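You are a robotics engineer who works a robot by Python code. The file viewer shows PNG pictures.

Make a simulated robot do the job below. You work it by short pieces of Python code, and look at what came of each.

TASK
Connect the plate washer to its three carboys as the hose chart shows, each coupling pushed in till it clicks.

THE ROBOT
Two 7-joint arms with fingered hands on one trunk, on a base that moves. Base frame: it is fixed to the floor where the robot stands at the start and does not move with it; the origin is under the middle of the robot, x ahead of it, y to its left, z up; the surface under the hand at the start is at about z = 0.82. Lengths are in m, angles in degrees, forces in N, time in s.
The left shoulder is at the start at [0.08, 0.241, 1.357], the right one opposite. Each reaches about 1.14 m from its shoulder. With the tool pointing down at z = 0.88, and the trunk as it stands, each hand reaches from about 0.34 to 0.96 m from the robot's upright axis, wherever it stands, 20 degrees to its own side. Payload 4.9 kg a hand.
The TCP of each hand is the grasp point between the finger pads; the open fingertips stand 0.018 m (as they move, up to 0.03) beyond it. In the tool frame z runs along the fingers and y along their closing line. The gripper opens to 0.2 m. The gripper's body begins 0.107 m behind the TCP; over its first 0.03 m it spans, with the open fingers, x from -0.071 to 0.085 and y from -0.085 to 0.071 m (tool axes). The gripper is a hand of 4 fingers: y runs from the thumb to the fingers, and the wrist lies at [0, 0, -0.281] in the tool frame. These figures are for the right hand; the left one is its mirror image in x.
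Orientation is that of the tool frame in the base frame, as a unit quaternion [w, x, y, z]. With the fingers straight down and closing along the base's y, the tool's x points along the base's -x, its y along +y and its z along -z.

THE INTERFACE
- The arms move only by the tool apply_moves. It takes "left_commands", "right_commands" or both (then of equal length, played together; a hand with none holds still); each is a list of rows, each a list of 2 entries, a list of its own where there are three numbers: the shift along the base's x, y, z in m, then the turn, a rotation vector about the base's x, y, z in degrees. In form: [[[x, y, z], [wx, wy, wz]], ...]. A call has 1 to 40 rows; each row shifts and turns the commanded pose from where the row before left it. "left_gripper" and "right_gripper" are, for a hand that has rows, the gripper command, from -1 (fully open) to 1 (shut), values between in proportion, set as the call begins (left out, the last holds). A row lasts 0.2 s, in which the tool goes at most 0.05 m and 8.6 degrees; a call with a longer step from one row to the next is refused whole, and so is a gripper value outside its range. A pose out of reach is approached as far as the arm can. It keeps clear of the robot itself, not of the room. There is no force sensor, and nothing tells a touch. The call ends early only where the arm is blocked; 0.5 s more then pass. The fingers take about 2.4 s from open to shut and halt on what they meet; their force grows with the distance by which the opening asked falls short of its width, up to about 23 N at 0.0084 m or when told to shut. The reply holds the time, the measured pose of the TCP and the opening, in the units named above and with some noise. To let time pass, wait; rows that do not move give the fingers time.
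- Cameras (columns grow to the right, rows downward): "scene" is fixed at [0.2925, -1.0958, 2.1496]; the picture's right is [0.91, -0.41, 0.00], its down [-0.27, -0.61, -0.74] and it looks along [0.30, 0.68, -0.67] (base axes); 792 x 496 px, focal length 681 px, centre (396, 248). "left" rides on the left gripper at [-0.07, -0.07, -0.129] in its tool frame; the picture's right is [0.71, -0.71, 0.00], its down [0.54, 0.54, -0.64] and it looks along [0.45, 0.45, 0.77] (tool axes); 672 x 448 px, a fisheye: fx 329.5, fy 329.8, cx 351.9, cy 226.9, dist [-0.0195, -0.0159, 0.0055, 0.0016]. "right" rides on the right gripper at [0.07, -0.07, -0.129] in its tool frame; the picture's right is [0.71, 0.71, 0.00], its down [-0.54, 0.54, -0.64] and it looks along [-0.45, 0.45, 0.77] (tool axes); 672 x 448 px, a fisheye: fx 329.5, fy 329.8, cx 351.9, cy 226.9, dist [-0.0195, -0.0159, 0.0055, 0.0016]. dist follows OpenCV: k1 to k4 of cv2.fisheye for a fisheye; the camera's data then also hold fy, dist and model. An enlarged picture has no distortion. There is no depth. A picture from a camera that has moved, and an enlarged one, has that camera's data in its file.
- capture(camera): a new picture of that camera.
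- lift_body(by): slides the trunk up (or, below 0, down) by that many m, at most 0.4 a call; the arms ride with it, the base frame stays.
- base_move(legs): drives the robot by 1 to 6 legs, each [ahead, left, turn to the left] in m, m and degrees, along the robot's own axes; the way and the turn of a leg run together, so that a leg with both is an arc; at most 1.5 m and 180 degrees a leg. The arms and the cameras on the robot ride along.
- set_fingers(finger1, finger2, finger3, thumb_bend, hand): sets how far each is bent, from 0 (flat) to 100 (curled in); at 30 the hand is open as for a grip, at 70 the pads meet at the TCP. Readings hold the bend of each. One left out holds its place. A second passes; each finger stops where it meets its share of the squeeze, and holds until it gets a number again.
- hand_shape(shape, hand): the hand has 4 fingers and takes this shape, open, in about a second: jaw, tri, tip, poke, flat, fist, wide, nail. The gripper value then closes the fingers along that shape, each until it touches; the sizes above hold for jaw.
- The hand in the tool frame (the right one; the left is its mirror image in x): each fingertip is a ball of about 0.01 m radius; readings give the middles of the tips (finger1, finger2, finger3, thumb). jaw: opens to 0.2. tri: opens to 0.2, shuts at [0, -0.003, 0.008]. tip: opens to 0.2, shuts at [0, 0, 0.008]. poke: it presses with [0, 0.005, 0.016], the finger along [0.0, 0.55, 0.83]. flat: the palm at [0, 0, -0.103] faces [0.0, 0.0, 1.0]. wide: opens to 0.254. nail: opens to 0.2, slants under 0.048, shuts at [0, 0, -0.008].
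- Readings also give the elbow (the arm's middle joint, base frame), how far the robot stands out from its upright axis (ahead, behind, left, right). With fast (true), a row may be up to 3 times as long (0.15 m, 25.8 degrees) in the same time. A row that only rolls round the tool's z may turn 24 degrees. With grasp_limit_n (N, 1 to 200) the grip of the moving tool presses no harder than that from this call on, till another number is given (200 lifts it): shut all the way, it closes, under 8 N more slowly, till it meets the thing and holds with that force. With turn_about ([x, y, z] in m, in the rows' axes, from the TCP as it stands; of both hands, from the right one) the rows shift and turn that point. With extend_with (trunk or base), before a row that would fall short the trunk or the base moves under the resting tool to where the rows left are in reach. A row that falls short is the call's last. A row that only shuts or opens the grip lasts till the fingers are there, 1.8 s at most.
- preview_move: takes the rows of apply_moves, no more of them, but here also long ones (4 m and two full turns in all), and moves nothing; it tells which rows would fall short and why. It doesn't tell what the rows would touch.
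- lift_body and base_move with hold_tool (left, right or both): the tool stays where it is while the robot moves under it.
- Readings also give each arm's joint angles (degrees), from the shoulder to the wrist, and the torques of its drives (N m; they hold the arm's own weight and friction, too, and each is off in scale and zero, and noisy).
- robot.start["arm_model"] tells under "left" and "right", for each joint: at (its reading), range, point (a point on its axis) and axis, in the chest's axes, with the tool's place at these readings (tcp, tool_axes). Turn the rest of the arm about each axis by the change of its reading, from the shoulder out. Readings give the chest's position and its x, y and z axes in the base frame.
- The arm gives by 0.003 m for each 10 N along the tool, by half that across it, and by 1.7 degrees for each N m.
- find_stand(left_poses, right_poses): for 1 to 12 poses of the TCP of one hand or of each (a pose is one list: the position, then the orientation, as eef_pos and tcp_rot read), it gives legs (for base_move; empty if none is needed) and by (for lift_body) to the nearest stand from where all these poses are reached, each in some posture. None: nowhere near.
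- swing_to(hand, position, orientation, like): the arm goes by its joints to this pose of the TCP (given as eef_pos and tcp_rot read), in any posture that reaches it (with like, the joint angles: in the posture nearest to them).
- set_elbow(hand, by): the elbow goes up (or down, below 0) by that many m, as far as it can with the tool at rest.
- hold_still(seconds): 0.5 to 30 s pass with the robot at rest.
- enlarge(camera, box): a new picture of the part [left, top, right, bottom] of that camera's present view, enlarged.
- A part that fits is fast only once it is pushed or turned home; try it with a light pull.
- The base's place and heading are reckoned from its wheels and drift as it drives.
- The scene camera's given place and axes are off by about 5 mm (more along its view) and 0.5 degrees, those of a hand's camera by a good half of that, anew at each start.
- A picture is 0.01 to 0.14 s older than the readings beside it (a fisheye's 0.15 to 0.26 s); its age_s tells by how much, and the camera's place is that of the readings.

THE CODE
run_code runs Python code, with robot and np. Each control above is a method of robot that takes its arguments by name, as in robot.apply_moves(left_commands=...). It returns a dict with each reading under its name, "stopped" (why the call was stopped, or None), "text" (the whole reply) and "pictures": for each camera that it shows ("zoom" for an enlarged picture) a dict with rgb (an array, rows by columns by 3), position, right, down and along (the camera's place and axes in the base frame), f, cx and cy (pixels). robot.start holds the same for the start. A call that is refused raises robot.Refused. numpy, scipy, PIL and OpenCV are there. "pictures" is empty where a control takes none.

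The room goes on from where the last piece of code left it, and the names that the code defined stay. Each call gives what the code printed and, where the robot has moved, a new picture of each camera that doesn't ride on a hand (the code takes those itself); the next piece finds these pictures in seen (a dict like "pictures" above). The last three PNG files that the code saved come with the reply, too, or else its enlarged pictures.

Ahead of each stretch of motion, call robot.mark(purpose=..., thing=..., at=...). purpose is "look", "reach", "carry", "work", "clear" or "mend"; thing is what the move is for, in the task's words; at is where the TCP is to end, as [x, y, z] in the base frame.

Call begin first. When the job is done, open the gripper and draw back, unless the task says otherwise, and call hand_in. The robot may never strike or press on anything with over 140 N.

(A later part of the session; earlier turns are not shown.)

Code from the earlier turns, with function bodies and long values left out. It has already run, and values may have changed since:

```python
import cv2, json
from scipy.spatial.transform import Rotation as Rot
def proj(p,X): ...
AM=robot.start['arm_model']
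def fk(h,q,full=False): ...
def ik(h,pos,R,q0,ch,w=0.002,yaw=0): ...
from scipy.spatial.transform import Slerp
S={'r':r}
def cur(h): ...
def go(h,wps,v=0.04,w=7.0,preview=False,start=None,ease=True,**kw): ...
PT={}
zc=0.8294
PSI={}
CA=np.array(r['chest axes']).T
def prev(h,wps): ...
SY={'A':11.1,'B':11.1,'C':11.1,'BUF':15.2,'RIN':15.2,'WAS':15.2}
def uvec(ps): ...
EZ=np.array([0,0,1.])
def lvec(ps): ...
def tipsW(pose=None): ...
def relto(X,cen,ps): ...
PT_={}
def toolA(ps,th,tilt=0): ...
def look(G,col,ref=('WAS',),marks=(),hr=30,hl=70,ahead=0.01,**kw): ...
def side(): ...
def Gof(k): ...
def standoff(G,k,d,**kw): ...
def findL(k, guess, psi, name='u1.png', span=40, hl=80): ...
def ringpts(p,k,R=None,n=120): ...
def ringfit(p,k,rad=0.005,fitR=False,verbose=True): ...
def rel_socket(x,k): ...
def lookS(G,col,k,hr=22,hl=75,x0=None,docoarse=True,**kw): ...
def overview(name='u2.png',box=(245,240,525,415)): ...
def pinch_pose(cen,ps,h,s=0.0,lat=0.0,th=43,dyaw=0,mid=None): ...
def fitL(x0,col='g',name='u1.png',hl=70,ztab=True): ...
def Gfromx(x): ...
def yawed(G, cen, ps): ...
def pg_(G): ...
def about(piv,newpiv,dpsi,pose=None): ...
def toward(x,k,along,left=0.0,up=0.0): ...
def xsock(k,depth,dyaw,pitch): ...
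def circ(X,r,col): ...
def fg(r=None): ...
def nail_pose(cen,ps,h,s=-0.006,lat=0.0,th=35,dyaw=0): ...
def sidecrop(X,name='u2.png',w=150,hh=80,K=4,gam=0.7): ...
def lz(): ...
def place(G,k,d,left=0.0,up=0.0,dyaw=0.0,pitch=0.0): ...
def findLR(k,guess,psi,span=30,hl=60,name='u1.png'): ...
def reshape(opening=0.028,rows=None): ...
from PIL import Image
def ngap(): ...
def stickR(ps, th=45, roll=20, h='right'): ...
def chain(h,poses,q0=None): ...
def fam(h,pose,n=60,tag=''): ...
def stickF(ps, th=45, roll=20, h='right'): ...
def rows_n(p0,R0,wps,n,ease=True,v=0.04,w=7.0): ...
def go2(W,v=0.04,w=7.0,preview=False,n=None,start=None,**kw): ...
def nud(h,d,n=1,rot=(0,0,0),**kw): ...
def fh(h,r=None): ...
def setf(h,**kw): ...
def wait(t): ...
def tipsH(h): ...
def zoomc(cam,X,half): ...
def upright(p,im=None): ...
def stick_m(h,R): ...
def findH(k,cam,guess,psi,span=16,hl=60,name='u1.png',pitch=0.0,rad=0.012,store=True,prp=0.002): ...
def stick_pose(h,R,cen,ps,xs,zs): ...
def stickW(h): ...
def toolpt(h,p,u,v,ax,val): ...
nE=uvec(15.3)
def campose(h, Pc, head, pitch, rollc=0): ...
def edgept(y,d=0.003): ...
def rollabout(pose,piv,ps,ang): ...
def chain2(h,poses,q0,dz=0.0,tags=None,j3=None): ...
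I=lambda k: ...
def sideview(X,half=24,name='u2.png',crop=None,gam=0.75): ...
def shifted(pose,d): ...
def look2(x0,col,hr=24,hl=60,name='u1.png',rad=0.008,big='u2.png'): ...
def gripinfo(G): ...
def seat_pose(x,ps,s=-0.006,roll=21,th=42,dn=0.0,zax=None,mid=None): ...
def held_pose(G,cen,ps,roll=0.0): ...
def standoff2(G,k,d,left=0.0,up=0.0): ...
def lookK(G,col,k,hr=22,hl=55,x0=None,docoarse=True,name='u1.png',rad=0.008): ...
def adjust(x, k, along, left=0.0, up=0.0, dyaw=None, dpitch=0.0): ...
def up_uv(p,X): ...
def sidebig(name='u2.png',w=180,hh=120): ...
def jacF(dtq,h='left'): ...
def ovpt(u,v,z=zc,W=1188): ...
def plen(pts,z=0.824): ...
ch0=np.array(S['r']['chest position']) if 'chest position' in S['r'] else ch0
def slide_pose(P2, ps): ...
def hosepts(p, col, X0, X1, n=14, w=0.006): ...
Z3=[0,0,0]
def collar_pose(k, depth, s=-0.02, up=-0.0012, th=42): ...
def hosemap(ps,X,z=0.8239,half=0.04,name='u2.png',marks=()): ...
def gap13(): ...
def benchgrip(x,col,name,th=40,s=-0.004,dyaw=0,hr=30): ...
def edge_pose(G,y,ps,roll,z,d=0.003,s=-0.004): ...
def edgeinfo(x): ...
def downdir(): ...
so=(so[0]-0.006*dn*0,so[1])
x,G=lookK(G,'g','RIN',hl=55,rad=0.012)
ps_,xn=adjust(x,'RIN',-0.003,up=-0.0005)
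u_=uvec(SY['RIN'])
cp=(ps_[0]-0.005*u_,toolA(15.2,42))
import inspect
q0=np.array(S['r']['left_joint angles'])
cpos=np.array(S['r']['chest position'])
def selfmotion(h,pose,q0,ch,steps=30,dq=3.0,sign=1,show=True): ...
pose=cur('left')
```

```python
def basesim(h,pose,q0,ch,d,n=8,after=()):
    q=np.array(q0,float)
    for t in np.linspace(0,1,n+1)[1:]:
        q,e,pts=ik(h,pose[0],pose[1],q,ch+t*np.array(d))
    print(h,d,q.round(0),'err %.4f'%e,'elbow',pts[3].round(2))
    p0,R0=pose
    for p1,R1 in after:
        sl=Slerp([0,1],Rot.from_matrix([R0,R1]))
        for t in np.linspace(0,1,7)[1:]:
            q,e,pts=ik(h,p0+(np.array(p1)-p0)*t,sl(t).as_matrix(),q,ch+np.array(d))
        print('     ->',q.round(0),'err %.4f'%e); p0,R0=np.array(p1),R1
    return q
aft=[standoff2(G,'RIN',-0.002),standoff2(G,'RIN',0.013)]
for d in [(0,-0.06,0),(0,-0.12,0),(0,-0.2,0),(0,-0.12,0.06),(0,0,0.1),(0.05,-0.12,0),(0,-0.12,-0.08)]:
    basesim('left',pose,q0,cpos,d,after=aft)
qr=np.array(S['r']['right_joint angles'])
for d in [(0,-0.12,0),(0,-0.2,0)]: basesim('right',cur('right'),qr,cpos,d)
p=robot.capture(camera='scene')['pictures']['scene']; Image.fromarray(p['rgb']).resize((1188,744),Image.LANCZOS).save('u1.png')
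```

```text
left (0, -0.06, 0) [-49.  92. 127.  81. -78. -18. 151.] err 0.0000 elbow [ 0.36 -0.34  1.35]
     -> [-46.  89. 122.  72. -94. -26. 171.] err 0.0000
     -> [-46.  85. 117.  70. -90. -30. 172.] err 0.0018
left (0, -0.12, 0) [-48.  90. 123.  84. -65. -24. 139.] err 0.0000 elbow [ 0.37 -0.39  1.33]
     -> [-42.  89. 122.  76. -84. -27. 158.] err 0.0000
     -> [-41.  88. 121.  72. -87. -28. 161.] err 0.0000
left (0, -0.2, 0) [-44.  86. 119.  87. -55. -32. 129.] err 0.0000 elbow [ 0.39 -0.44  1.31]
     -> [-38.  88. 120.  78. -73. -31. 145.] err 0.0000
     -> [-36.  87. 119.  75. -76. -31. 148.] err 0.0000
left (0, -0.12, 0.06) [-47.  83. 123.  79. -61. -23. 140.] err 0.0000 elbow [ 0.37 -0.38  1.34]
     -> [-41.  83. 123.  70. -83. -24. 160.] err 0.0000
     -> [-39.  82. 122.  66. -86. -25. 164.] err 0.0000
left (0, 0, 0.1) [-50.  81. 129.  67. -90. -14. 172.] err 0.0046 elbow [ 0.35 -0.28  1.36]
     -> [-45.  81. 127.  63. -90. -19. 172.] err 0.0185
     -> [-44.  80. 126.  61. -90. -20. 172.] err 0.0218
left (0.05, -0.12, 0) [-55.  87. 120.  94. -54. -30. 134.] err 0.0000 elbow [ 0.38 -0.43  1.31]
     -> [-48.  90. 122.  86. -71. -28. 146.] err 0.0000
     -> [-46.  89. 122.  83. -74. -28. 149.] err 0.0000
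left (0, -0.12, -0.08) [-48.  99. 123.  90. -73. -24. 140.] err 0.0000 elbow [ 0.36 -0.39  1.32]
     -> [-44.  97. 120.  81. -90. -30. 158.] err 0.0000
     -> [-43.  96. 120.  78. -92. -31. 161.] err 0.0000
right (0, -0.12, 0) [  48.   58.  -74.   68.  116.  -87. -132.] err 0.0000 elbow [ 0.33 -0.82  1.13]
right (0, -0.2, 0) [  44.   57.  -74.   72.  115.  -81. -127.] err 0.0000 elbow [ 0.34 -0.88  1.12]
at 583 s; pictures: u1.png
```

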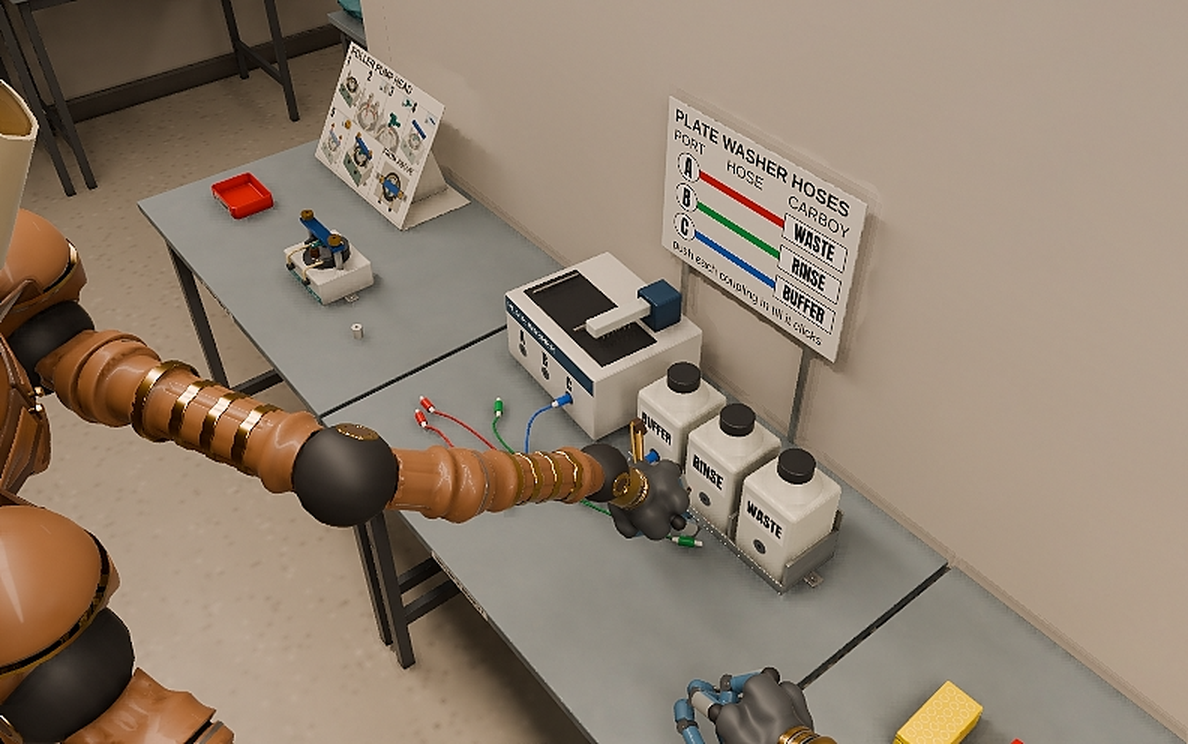

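```python
pr=robot.capture(camera='right')['pictures']['right']; pl=robot.capture(camera='left')['pictures']['left']
Image.fromarray(np.vstack([pr['rgb'],pl['rgb']])).save('u1.png')
overview('u2.png',box=(330,270,560,415))
```

```text
at 583 s; pictures: u1.png, u2.png
```

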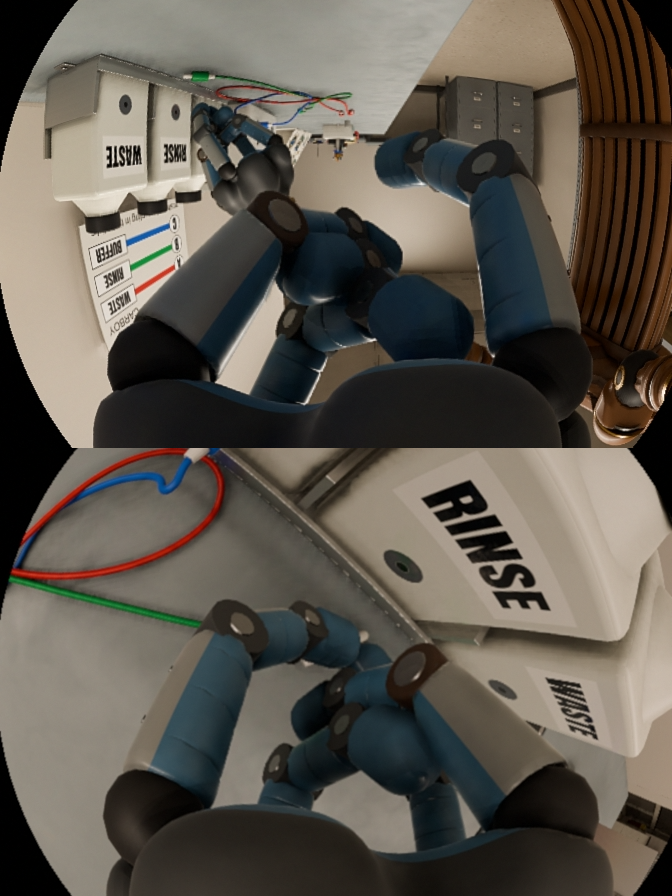

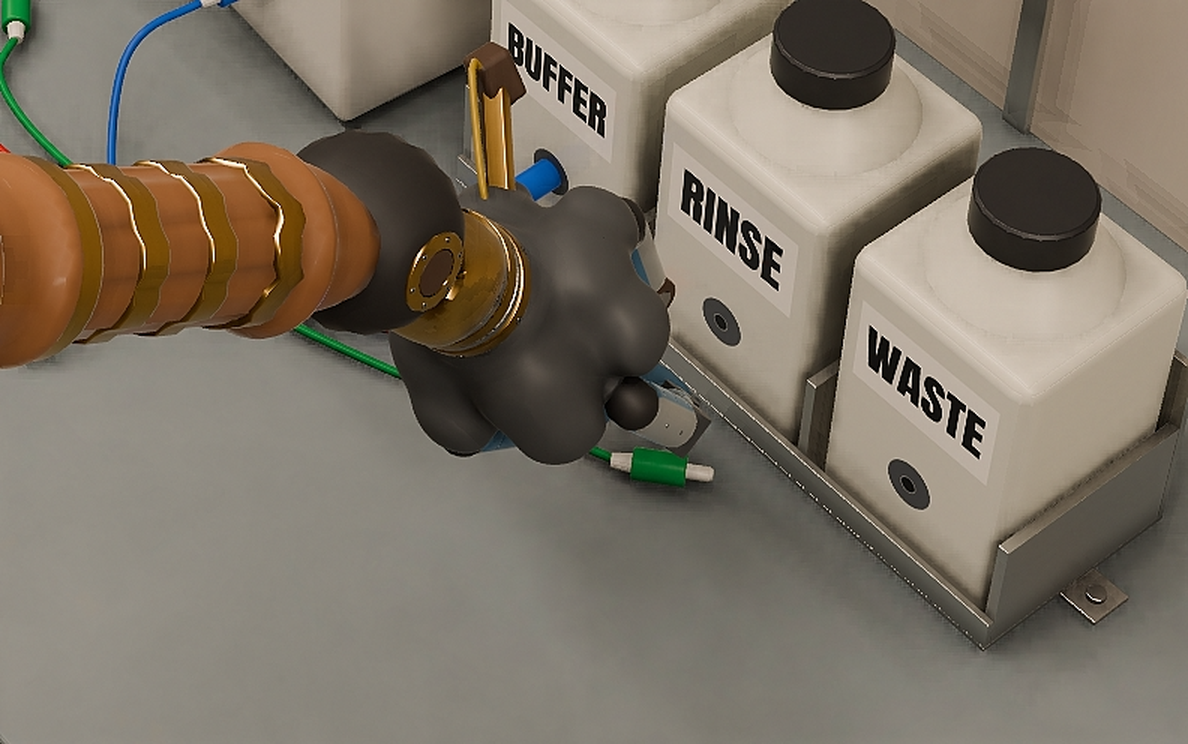

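```python
import linecache,re
print(go.__code__.co_filename, selfmotion.__code__.co_filename)
pre=re.sub(r'\d+.*','',go.__code__.co_filename)
keys=[k for k in linecache.cache if k.startswith(pre)]
print(len(keys),keys[:3])
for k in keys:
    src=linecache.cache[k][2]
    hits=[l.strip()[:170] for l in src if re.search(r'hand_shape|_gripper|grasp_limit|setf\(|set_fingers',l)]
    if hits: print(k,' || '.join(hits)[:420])
```

```text
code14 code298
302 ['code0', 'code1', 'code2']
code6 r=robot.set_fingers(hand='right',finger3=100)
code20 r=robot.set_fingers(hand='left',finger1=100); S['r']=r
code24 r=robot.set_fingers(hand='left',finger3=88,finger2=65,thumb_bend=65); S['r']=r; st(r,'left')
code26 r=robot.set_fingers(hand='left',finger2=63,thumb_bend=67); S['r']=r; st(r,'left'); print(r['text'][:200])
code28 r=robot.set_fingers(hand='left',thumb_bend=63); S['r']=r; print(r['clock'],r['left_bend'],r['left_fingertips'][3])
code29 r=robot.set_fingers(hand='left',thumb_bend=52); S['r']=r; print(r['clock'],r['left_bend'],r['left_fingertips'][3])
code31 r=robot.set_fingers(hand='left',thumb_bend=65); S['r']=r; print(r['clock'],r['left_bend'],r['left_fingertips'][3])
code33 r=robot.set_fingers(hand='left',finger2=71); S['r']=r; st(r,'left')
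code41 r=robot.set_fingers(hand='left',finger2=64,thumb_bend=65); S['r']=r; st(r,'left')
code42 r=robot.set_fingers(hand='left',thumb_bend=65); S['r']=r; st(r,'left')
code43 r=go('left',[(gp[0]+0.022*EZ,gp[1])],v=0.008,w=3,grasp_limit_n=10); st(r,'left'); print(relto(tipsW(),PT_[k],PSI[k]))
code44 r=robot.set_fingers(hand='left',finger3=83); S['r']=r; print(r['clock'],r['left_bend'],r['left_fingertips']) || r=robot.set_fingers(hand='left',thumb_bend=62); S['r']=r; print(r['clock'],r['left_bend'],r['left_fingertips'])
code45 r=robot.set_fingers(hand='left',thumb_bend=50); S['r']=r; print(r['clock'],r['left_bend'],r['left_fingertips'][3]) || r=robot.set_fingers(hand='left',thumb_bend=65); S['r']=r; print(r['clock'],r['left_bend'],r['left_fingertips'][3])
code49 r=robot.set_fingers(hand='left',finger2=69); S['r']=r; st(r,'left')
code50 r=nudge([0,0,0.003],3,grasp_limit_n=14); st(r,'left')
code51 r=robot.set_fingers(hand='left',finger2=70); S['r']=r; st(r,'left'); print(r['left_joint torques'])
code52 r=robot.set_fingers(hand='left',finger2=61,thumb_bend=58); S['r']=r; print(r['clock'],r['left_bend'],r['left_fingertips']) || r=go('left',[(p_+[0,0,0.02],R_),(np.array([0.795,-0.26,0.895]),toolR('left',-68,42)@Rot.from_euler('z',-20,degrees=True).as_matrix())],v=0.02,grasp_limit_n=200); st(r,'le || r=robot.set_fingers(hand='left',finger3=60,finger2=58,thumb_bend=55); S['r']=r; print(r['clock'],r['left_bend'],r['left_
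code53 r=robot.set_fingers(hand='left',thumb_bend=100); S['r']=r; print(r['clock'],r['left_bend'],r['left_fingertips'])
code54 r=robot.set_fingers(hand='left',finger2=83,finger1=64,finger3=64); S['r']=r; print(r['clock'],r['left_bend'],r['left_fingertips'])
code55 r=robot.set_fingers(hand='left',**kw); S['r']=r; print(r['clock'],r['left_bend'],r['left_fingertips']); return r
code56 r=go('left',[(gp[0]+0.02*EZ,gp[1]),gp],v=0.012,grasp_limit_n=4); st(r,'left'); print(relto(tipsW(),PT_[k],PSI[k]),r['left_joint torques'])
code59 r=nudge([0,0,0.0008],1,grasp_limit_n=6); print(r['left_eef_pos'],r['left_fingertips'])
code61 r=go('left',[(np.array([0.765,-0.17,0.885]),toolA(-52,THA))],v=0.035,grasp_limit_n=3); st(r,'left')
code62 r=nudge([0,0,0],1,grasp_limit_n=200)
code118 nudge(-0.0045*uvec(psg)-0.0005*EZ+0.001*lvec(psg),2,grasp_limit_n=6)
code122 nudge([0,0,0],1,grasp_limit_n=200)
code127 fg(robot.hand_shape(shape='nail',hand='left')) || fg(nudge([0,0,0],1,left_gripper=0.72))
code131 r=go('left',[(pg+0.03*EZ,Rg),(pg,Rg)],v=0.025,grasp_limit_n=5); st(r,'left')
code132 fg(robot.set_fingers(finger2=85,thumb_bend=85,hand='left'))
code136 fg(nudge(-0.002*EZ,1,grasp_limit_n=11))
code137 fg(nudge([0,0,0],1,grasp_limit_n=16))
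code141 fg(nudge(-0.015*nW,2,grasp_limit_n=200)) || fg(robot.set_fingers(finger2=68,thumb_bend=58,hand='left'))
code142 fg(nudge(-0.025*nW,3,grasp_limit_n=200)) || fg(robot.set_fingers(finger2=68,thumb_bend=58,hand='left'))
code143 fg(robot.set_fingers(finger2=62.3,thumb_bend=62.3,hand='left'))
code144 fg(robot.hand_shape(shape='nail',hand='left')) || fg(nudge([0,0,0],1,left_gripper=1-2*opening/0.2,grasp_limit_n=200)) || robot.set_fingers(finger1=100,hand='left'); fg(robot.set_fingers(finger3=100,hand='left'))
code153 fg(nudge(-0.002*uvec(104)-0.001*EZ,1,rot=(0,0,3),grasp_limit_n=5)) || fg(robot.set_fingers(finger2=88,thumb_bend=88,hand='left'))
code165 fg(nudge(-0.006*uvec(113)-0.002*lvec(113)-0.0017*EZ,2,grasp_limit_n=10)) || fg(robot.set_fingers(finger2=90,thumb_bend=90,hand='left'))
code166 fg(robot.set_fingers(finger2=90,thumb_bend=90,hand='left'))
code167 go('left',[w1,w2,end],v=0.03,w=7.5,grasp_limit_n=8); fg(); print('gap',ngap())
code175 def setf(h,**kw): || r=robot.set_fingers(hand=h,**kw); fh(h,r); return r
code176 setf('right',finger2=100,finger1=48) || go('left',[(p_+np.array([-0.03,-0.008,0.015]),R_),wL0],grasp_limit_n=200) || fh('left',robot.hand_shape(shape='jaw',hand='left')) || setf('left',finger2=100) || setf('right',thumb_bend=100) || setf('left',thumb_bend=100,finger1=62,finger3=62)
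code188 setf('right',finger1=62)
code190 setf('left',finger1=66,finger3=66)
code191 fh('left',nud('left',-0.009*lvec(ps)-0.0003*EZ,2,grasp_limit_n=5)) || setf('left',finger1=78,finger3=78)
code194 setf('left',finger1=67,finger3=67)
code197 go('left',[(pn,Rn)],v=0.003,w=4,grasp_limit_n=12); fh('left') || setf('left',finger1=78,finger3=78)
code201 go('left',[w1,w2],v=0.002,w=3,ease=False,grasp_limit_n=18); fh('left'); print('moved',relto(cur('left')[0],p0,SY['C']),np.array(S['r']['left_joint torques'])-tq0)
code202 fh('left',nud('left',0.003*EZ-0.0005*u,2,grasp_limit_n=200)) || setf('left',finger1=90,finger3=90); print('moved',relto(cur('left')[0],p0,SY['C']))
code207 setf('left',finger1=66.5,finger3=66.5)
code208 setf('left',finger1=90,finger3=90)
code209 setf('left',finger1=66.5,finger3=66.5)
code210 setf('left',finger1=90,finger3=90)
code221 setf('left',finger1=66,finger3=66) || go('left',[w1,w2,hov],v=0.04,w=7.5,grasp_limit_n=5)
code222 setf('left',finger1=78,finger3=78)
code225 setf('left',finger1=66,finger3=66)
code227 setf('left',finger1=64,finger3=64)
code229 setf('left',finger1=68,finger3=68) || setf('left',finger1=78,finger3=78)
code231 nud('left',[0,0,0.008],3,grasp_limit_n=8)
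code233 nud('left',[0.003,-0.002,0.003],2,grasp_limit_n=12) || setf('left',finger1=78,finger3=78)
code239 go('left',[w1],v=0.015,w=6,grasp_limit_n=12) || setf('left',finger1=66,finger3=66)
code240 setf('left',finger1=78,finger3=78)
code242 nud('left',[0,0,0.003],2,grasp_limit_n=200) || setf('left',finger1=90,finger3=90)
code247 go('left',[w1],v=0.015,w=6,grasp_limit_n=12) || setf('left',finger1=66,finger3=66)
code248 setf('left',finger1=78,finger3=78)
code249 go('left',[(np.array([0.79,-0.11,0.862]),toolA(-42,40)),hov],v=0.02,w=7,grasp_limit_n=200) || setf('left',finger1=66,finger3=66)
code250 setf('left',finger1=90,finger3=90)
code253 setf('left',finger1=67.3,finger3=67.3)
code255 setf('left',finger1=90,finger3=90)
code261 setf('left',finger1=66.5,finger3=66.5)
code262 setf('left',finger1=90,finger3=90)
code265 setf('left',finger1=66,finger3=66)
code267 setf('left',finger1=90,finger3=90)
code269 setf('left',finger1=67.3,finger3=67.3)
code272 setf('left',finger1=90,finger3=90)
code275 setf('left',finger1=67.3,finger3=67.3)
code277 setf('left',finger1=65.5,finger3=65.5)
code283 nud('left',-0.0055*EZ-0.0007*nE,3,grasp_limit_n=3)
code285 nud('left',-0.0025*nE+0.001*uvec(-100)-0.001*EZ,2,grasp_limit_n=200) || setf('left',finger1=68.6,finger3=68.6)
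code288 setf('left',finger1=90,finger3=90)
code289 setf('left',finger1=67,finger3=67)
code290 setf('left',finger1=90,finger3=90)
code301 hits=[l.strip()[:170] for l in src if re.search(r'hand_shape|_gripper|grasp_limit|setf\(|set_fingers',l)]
at 583 s; pictures: none, as the robot has not moved
```

```python
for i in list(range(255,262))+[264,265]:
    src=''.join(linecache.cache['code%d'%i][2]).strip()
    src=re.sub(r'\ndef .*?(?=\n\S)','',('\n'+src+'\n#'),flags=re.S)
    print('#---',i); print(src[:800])
overview('u2.png'); 
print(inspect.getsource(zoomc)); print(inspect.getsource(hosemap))
```

```text
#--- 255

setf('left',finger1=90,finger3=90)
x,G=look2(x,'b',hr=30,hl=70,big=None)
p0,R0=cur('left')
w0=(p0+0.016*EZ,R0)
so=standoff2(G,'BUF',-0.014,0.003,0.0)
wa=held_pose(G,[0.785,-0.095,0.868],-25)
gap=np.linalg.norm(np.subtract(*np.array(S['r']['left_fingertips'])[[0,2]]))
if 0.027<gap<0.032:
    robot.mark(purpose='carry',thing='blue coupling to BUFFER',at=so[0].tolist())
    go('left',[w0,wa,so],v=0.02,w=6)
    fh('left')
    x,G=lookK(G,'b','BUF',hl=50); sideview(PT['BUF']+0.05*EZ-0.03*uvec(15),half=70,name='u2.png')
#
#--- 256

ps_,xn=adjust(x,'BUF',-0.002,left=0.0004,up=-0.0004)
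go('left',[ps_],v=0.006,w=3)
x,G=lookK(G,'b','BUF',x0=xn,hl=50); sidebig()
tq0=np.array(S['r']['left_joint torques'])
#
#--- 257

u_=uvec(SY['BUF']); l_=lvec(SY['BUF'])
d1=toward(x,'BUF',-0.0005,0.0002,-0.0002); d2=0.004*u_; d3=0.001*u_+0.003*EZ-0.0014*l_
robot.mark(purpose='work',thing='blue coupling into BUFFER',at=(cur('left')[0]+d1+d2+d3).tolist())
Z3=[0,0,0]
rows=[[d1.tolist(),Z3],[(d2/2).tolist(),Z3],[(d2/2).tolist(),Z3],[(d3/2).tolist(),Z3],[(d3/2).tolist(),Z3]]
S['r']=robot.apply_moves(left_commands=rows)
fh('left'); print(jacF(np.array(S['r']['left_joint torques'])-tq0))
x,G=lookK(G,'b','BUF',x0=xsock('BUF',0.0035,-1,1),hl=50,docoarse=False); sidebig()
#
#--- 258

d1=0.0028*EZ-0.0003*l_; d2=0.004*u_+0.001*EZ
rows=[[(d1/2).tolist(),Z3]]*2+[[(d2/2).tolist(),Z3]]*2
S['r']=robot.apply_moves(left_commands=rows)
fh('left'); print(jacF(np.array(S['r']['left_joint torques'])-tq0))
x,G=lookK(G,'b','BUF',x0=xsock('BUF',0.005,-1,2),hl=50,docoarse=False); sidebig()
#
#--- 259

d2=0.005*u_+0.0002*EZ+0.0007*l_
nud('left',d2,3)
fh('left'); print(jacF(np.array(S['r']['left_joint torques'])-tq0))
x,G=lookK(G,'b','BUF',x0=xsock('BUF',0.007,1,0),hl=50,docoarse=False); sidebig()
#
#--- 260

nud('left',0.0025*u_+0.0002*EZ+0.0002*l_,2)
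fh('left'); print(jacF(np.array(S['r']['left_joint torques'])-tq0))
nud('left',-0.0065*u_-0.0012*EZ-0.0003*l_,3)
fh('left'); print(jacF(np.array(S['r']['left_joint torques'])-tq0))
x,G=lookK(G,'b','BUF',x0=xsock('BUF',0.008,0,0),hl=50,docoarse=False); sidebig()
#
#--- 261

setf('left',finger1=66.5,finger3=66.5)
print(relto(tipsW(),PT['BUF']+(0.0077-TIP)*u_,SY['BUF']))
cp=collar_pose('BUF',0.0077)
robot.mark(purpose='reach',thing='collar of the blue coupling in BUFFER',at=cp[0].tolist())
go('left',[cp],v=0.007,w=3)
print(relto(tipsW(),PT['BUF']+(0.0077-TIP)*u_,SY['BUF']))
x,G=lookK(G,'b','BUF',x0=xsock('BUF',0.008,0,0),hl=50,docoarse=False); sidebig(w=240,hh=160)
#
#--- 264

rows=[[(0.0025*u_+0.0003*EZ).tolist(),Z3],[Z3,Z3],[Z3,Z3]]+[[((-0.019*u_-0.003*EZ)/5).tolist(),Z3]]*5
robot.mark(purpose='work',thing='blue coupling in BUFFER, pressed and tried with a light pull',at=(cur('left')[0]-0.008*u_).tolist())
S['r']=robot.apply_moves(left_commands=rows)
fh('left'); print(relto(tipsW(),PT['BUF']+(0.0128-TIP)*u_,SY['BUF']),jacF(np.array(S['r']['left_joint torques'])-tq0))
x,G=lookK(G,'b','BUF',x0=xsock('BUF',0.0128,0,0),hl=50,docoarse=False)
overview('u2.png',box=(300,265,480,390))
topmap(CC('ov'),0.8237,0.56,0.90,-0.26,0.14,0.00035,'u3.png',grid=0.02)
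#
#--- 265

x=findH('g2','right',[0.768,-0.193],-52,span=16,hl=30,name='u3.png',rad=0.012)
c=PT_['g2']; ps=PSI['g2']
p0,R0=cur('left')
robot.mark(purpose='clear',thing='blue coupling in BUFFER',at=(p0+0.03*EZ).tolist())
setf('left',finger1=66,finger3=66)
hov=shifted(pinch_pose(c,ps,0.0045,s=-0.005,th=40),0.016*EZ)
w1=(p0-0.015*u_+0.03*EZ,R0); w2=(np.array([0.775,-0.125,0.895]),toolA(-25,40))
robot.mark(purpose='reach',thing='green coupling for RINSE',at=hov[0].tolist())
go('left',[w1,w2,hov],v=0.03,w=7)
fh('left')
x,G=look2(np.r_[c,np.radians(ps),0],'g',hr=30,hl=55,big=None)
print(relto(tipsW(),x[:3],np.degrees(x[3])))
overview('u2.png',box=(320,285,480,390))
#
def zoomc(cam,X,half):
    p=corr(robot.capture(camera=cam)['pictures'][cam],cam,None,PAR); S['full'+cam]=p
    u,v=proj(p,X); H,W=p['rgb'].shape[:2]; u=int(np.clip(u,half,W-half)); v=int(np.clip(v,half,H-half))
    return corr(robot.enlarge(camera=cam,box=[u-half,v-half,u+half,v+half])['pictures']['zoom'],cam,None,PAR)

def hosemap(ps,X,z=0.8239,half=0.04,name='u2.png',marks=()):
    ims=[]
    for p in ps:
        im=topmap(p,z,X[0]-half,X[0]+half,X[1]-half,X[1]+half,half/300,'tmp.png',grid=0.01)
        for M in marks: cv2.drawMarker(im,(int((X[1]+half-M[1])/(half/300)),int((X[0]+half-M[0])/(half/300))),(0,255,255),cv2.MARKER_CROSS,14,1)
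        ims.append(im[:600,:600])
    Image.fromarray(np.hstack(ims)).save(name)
at 583 s; pictures: u2.png
```

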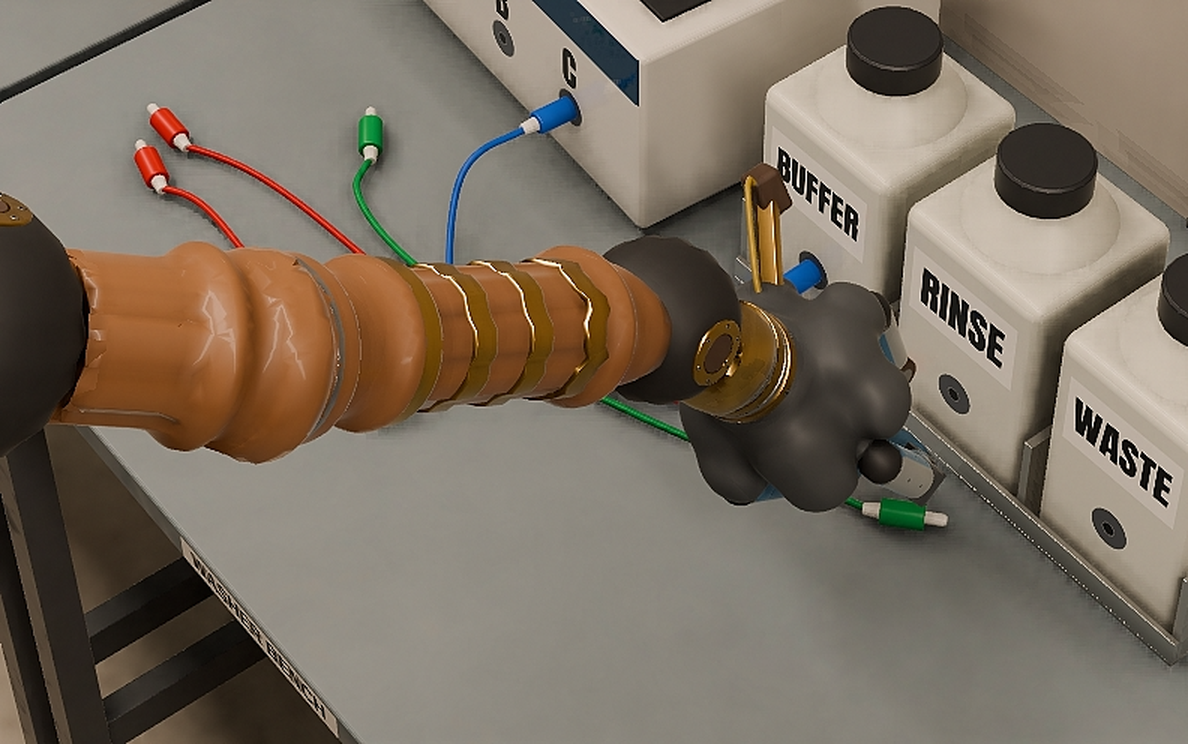

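```python
g=ovpt(902,514); print(g, ovpt(945,520), ovpt(868,508))
x=findH('g2','right',g[:2],-30,span=16,hl=30,name='u3.png',rad=0.012)
print('from carboy face',0.8195-nE@x[:3])
sp=robot.start['pictures']; print({k:(v['position'],v['along']) for k,v in sp.items()})
Image.fromarray(np.hstack([sp[k]['rgb'] for k in ('left','right') if k in sp])).save('u1.png')
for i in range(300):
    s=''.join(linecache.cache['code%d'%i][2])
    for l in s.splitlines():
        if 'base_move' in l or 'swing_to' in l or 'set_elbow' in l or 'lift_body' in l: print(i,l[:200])
```

```text
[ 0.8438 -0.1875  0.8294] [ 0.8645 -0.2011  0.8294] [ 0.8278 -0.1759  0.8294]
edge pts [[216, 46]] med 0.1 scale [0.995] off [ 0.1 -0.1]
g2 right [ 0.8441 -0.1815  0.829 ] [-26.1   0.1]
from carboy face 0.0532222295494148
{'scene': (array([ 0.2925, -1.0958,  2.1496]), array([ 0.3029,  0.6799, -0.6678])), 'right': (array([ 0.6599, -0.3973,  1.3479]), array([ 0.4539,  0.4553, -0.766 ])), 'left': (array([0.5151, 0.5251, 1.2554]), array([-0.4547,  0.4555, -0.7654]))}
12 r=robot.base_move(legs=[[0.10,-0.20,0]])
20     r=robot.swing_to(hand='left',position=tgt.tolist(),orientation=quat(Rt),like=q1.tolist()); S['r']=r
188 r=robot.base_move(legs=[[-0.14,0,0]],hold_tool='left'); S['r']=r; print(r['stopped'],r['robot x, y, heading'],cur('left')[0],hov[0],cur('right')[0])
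at 583 s; pictures: u3.png, u1.png
```

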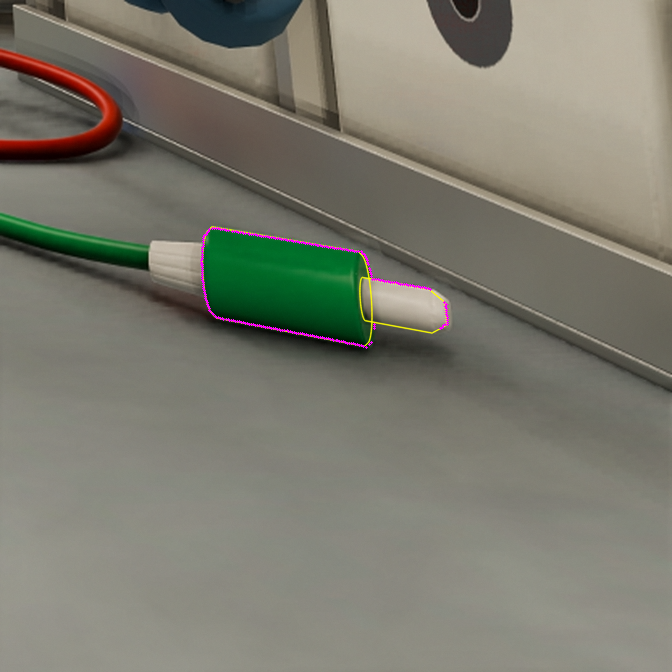

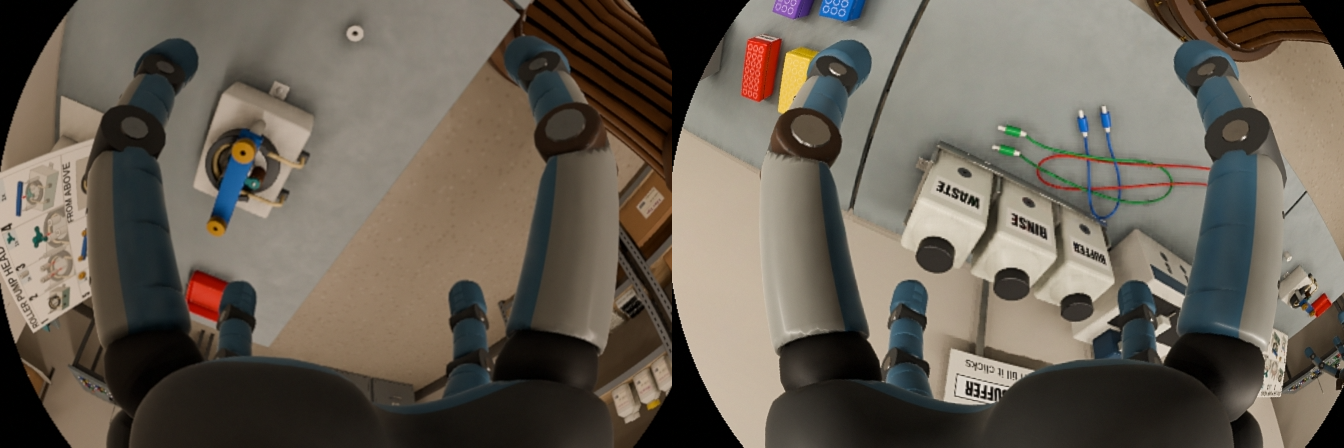

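```python
MID=np.array([0.0001,-0.0008,0.0044])
def Gnom(th=38,h=0.004,s=-0.002):
    a=np.array([0,-np.cos(np.radians(th)),np.sin(np.radians(th))]); up=np.array([0,-np.sin(np.radians(th)),-np.cos(np.radians(th))])
    return (MID-s*a-h*up,a)
def corner_pose(G,y,ps,roll,gap=0.0,s=-0.002):
    # belly of the held coupling on the bench's corner, pressing along the hand's own 'down'
    r=np.radians(abs(roll)); upv=EZ*np.cos(r)-nE*np.sin(r); e=edgept(y,0.0); e[2]=0.8215
    return held_pose(G,e+(0.0078+gap)*upv-s*uvec(ps),ps,roll),upv
def simseq(h,poses,q0,ch,tags=None,p0=None):
    q=np.array(q0,float); p_,R_=p0
    rg=np.array(AM[h]['range']); worst=99
    for i,(p1,R1) in enumerate(poses):
        sl=Slerp([0,1],Rot.from_matrix([R_,R1])); em=0
        for t in np.linspace(0,1,7)[1:]:
            q,e,pts=ik(h,p_+(np.array(p1)-p_)*t,sl(t).as_matrix(),q,ch); em=max(em,e); worst=min(worst,np.minimum(q-rg[:,0],rg[:,1]-q).min())
        print('   ',tags[i] if tags else i,q.round(0),'err %.4f'%em,'elbow',pts[3].round(2)); p_,R_=np.array(p1),R1
    print('    margin',round(worst,1)); return q
Gn=Gnom(40)
c=PT_['g2']; ps=PSI['g2']
for d in [(0,-0.13,0),(0,-0.2,0)]:
    q=basesim('left',pose,q0,cpos,d)
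    for y,ro in [(-0.14,30),(-0.22,30)]:
        cp,upv=corner_pose(Gn,y,-74.7,ro)
        print(y,ro,cp[0])
        simseq('left',[pinch_pose(c,ps,0.004,th=40,mid=MID),held_pose(Gn,[0.68,-0.21,0.845],-55,5),cp,held_pose(Gn,[0.68,-0.21,0.87],-35,10),standoff2(Gn,'RIN',-0.01),standoff2(Gn,'RIN',0.02)],q,cpos+np.array(d),['grip','mid','edge','mid','so','in'],pose)
```

```text
left (0, -0.13, 0) [-47.  89. 122.  85. -63. -25. 137.] err 0.0000 elbow [ 0.37 -0.4   1.33]
-0.14 30 [ 0.4824 -0.1386  0.8342]
    grip [-41.  74. 111.  81. -32. -62.  89.] err 0.0000 elbow [ 0.39 -0.34  1.22]
    mid [-52.  68. 111. 104. -26. -92.  60.] err 0.0000 elbow [ 0.32 -0.39  1.18]
    edge [ -64.   54.  129.  128.    4. -112.   23.] err 0.0000 elbow [ 0.22 -0.39  1.07]
    mid [-59.  80. 119. 114. -23. -71.  63.] err 0.0000 elbow [ 0.29 -0.45  1.26]
    so [-38.  98. 138.  83. -44. -14. 102.] err 0.0000 elbow [ 0.41 -0.35  1.38]
    in [-32.  98. 143.  77. -50.  -9. 102.] err 0.0000 elbow [ 0.43 -0.31  1.39]
    margin 3.4
-0.22 30 [ 0.5043 -0.2186  0.8342]
    grip [-41.  74. 111.  81. -32. -62.  89.] err 0.0000 elbow [ 0.39 -0.34  1.22]
    mid [-52.  68. 111. 104. -26. -92.  60.] err 0.0000 elbow [ 0.32 -0.39  1.18]
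    edge [ -73.   59.  129.  127.    3. -101.   27.] err 0.0000 elbow [ 0.18 -0.44  1.1 ]
    mid [-59.  79. 119. 114. -23. -71.  64.] err 0.0000 elbow [ 0.29 -0.45  1.25]
    so [-38.  97. 138.  83. -45. -14. 102.] err 0.0000 elbow [ 0.41 -0.35  1.38]
    in [-33.  98. 142.  77. -50.  -9. 103.] err 0.0000 elbow [ 0.43 -0.31  1.39]
    margin 4.6
left (0, -0.2, 0) [-44.  86. 119.  87. -55. -32. 129.] err 0.0000 elbow [ 0.39 -0.44  1.31]
-0.14 30 [ 0.4824 -0.1386  0.8342]
    grip [-35.  73. 109.  80. -32. -66.  85.] err 0.0000 elbow [ 0.41 -0.37  1.21]
    mid [-44.  67. 109. 103. -27. -96.  56.] err 0.0000 elbow [ 0.36 -0.42  1.17]
    edge [ -38.   66.  129.  124.  -19. -115.   -4.] err 0.0000 elbow [ 0.37 -0.38  1.15]
    mid [-42.  92. 130. 114. -30. -69.  42.] err 0.0000 elbow [ 0.39 -0.44  1.34]
    so [-28. 101. 145.  85. -29. -15.  76.] err 0.0000 elbow [ 0.44 -0.35  1.41]
    in [-24. 101. 147.  79. -36. -12.  79.] err 0.0000 elbow [ 0.45 -0.33  1.4 ]
    margin 0.0
-0.22 30 [ 0.5043 -0.2186  0.8342]
    grip [-35.  73. 109.  80. -32. -66.  85.] err 0.0000 elbow [ 0.41 -0.37  1.21]
    mid [-44.  67. 109. 103. -27. -96.  56.] err 0.0000 elbow [ 0.36 -0.42  1.17]
    edge [ -62.   57.  127.  126.    0. -109.   22.] err 0.0000 elbow [ 0.24 -0.47  1.09]
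    mid [-52.  77. 118. 114. -24. -78.  60.] err 0.0000 elbow [ 0.33 -0.48  1.24]
    so [-36.  94. 131.  85. -45. -22. 105.] err 0.0000 elbow [ 0.42 -0.4   1.36]
    in [-32.  95. 134.  79. -51. -19. 107.] err 0.0000 elbow [ 0.44 -0.37  1.36]
    margin 5.8
at 583 s; pictures: none, as the robot has not moved
```

```python
pr0=cur('right')
robot.mark(purpose='mend',thing='green coupling for RINSE (stand shifted so the wrist can reach the socket)',at=cur('left')[0].tolist())
S['r']=r=robot.base_move(legs=[[0,-0.14,0]],hold_tool='both'); print(r['stopped'],r['robot x, y, heading'],r['left_joint angles'],r['right_joint angles'],cur('left')[0],cur('right')[0]-pr0[0])
fh('left')
x=findH('g2','right',PT_['g2'][:2],PSI['g2'],span=8,hl=30,name='u3.png',rad=0.012)
p=zoomc('right',PT['RIN'],30); ringfit(p,'RIN',rad=0.012)
p=zoomc('left',PT['RIN'],55); ringfit(p,'RIN',rad=0.012)
```

```text
None [-0.042, -0.3424, 0.3] [-47.6, 89.7, 122.2, 86.7, -60.1, -25.7, 133.8] [48.0, 57.4, -74.0, 71.6, 115.9, -85.6, -130.2] [ 0.8342 -0.1726  0.8842] [-0.0003 -0.001  -0.0007]
left 587.2 [73.0, 100.0, 73.0, 92.0] [[-10.6, -1.1, -0.2], [0.0, -23.3, -73.4], [7.4, -0.1, 2.4], [0.3, 24.7, -27.4]] gap13 18.2
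edge pts [[226, 51]] med 0.08 scale [0.999] off [ 0.  -0.1]
g2 right [ 0.842  -0.1889  0.829 ] [-31.6   0.1]
ring RIN shift mm [ 2.  -1.3] scale% 0.3 score 0.98
ring RIN shift mm [-1.6 -1.7] scale% 0.6 score 0.94
at 587 s; pictures: scene, u3.png
```

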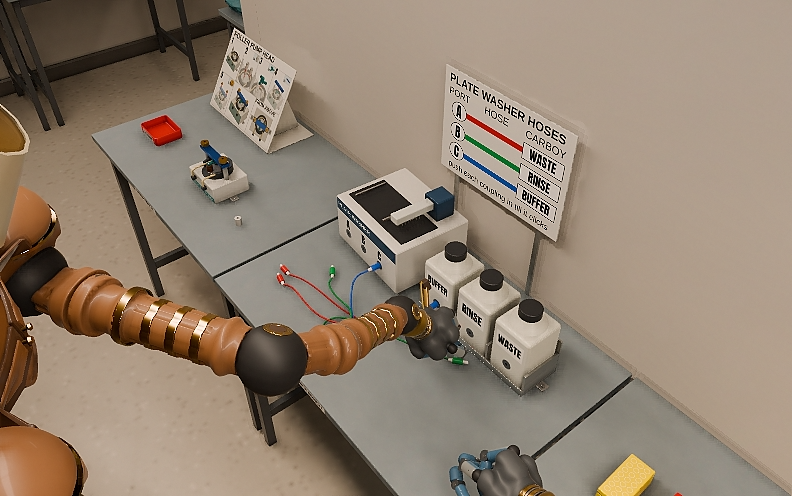

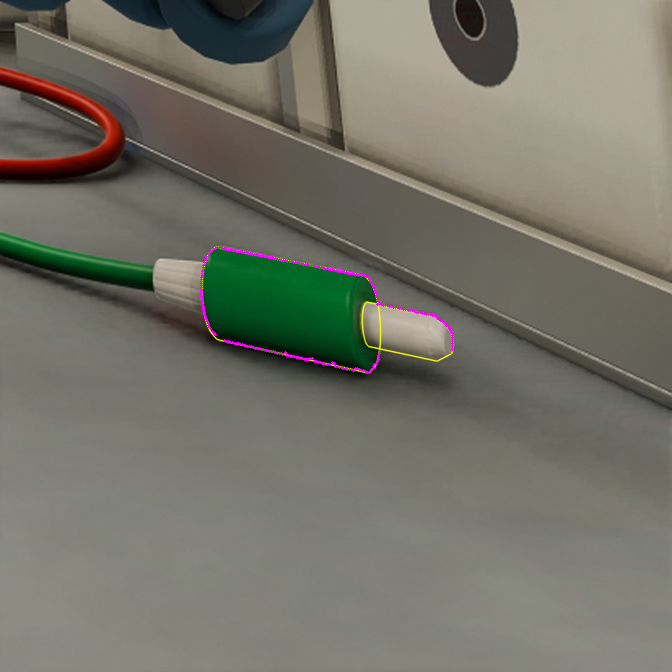

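```python
c=PT_['g2']; ps=PSI['g2']
robot.mark(purpose='reach',thing='green coupling for RINSE',at=pinch_pose(c,ps,0.02,th=40)[0].tolist())
setf('left',finger1=66,finger3=66)
hov=shifted(pinch_pose(c,ps,0.0045,s=-0.004,th=40),0.016*EZ)
p0,R0=cur('left')
w1=(np.array([0.828,-0.178,0.872]),toolA(-12,39))
go('left',[w1,hov],v=0.02,w=7)
fh('left'); print(S['r']['left_joint angles'],cur('left')[0]-hov[0])
x,G=look2(np.r_[c,np.radians(ps),0],'g',hr=30,hl=55,big=None)
print(relto(tipsW(),x[:3],np.degrees(x[3])))
Gn=Gnom(40); cp,upv=corner_pose(Gn,-0.23,-74.7,28)
prev('left',[pinch_pose(x[:3],np.degrees(x[3]),0.006,th=40),held_pose(Gn,[0.68,-0.22,0.848],-58,8),cp,held_pose(Gn,[0.68,-0.21,0.87],-35,10),standoff2(Gn,'RIN',-0.01),standoff2(Gn,'RIN',0.02)])
# the bench edge as the right camera sees it
pe=zoomc('right',edgept(-0.23,0),45); im=pe['rgb'].copy()
for y in np.arange(-0.30,-0.1,0.02):
    e=edgept(y,0); e[2]=0.8215; u,v=proj(pe,e); cv2.drawMarker(im,(int(u),int(v)),(0,255,255),cv2.MARKER_CROSS,8,1)
Image.fromarray(im[::-1,::-1]).save('u2.png')
```

```text
left 588.5 [66.0, 100.0, 66.0, 93.0] [[-19.6, 0.4, 8.1], [0.1, -23.2, -72.9], [19.8, -0.4, 7.7], [-0.8, 24.3, -27.5]] gap13 39.4
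left 591.0 [66.0, 100.0, 66.0, 91.0] [[-19.6, 0.4, 8.1], [0.2, -23.1, -74.5], [19.8, -0.4, 7.7], [0.1, 24.7, -27.5]] gap13 39.4
[-40.5, 75.1, 109.2, 84.1, -33.2, -68.5, 83.6] [0.0006 0.0011 0.0006]
coarse shift [ 1.6  1.7 -0.4] [0.0012, 0.0012]
edge pts [[173, 53], [210, 70]] med 0.05 scale [1.001 0.974] off [ 0.5 -0.1  0.2 -0.6]
centre [ 0.8432 -0.1863  0.8289] yaw -33.9 pitch -0.0 | tool: centre [-1.3 11.  27. ] axis [ 0.041 -0.766  0.641]
pinch: s -3.7  above axis 21.7  side -1.6 | theta_rel 39.9 yaw_rel -2.3 gap 39.4
[[ -4.7  18.   21.3]
 [-38.8  -3.5  99.7]
 [ -2.8 -21.3  22. ]
 [-45.4  -3.4  33. ]]
every row is in reach
left fingertips at the last pose, as now bent (base frame): [[0.88, -0.137, 0.877], [0.851, -0.165, 0.954], [0.891, -0.175, 0.877], [0.845, -0.167, 0.888]]
at 591 s; pictures: scene, u1.png, u2.png
```

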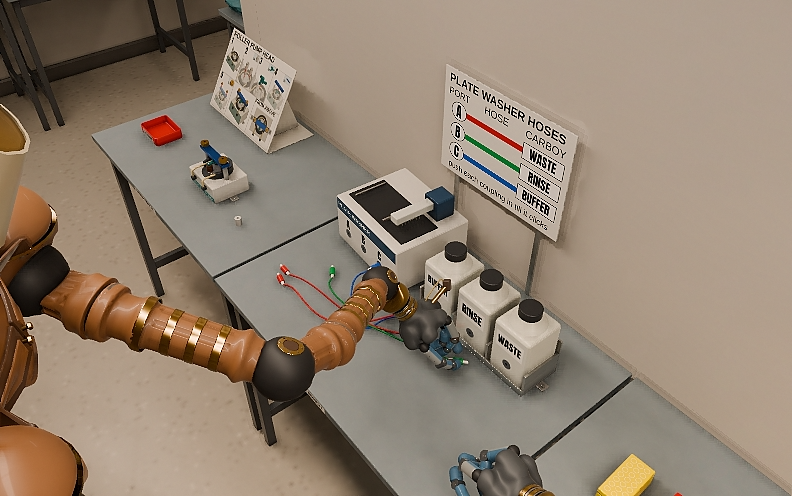

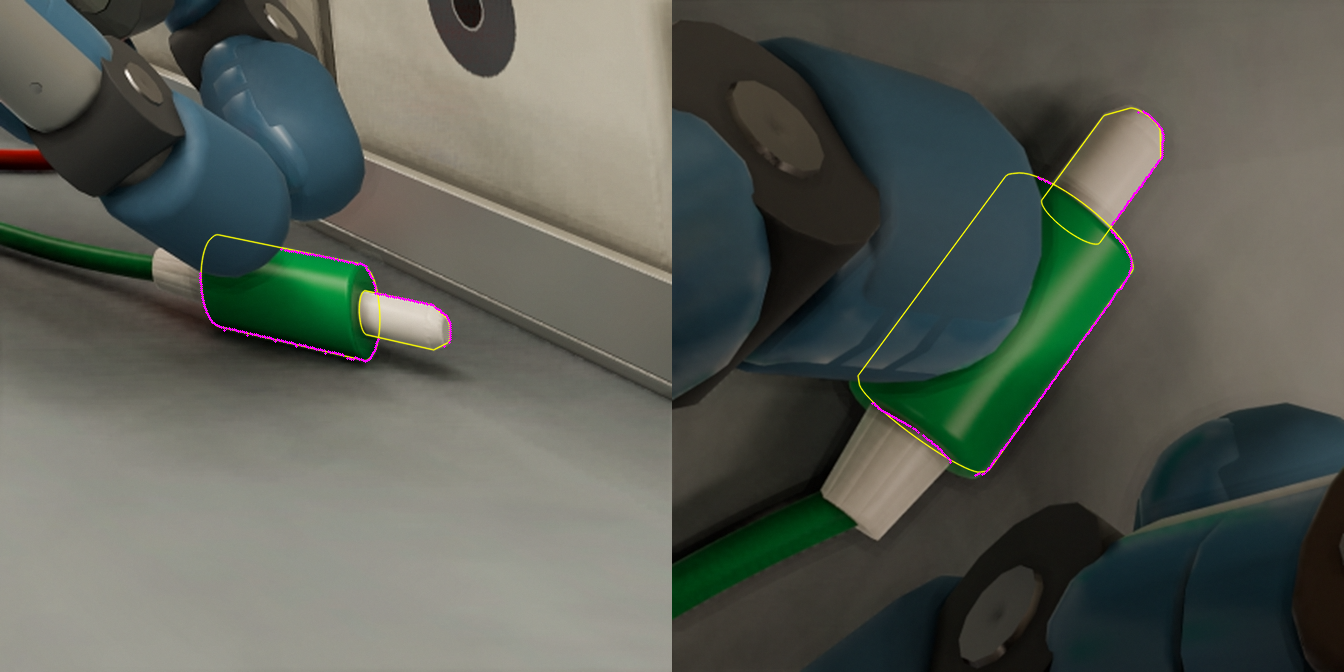

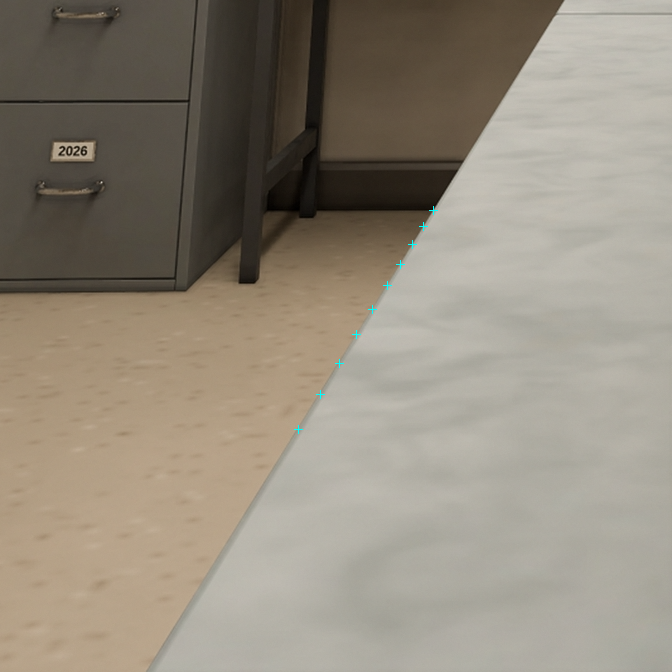

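```python
def goc(wps,v=0.04,w=7.0,**kw):
    # like go, but counted from the commanded pose, which differs from the measured one under a preload
    r=go('left',wps,v=v,w=w,start=S['cmd'],**kw); S['cmd']=(np.array(wps[-1][0]),wps[-1][1])
    if any('out of reach' in k for k in r): print('FELL SHORT',[r[k] for k in r if 'out of reach' in k]); S['cmd']=cur('left')
    return r
def nudc(d,n=2,**kw):
    r=nud('left',d,n,**kw); S['cmd']=(S['cmd'][0]+np.array(d),S['cmd'][1]); return r
def rowsc(ds):
    rows=[]
    for d,n in ds: rows+=[[(np.array(d)/n).tolist(),Z3]]*n
    S['r']=r=robot.apply_moves(left_commands=rows); S['cmd']=(S['cmd'][0]+sum(np.array(d) for d,n in ds),S['cmd'][1])
    if r['stopped']: print('STOPPED',r['stopped'])
    return r
def tipmid():
    T=np.array(S['r']['left_fingertips']); return (T[0]+T[2])/2
def hsof(G):
    a=G[1]; up=np.cross(a,np.array([-1.,0,0])); up/=np.linalg.norm(up)
    if up[2]>0: up=-up
    d=tipmid()-G[0]; return d@up,d@a
def bgrip(x,col,name,th=40,s=-0.003,hr=30):
    c=np.r_[x[:2],zc]; ps=np.degrees(x[3]); gp=pinch_pose(c,ps,0.001,s=s,th=th)
    robot.mark(purpose='reach',thing=name,at=gp[0].tolist())
    goc([gp],v=0.007,w=6); setf('left',finger1=90,finger3=90)
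    return look2(x,col,hr=hr,hl=55,big=None)
S['cmd']=cur('left')
x,G=bgrip(x,'g','green coupling for RINSE')
print((cur('left')[0]-S['cmd'][0])*1000, S['r']['left_joint torques'])
```

```text
left 593.8 [69.0, 100.0, 69.0, 93.0] [[-14.5, 0.4, 7.6], [0.4, -22.2, -72.3], [14.6, 1.8, 5.3], [0.1, 24.7, -27.5]] gap13 29.2
coarse shift [-1.  -1.6 -0.4] [0.0016, 0.0016]
edge pts [[53, 54], [162, 84]] med 0.05 scale [1.001 0.999] off [ 0.9 -0.3  0.5 -1.2]
centre [ 0.8415 -0.1869  0.8285] yaw -34.8 pitch -0.1 | tool: centre [1.4 0.7 9.9] axis [ 0.015 -0.764  0.645]
pinch: s -2.5  above axis 2.4  side 1.3 | theta_rel 40.1 yaw_rel -0.9 gap 29.2
[ 0.9446 -0.7547  0.1482] [-1.54, 32.84, -11.05, 0.49, 0.84, -0.31, -0.74]
at 594 s; pictures: scene, u1.png
```

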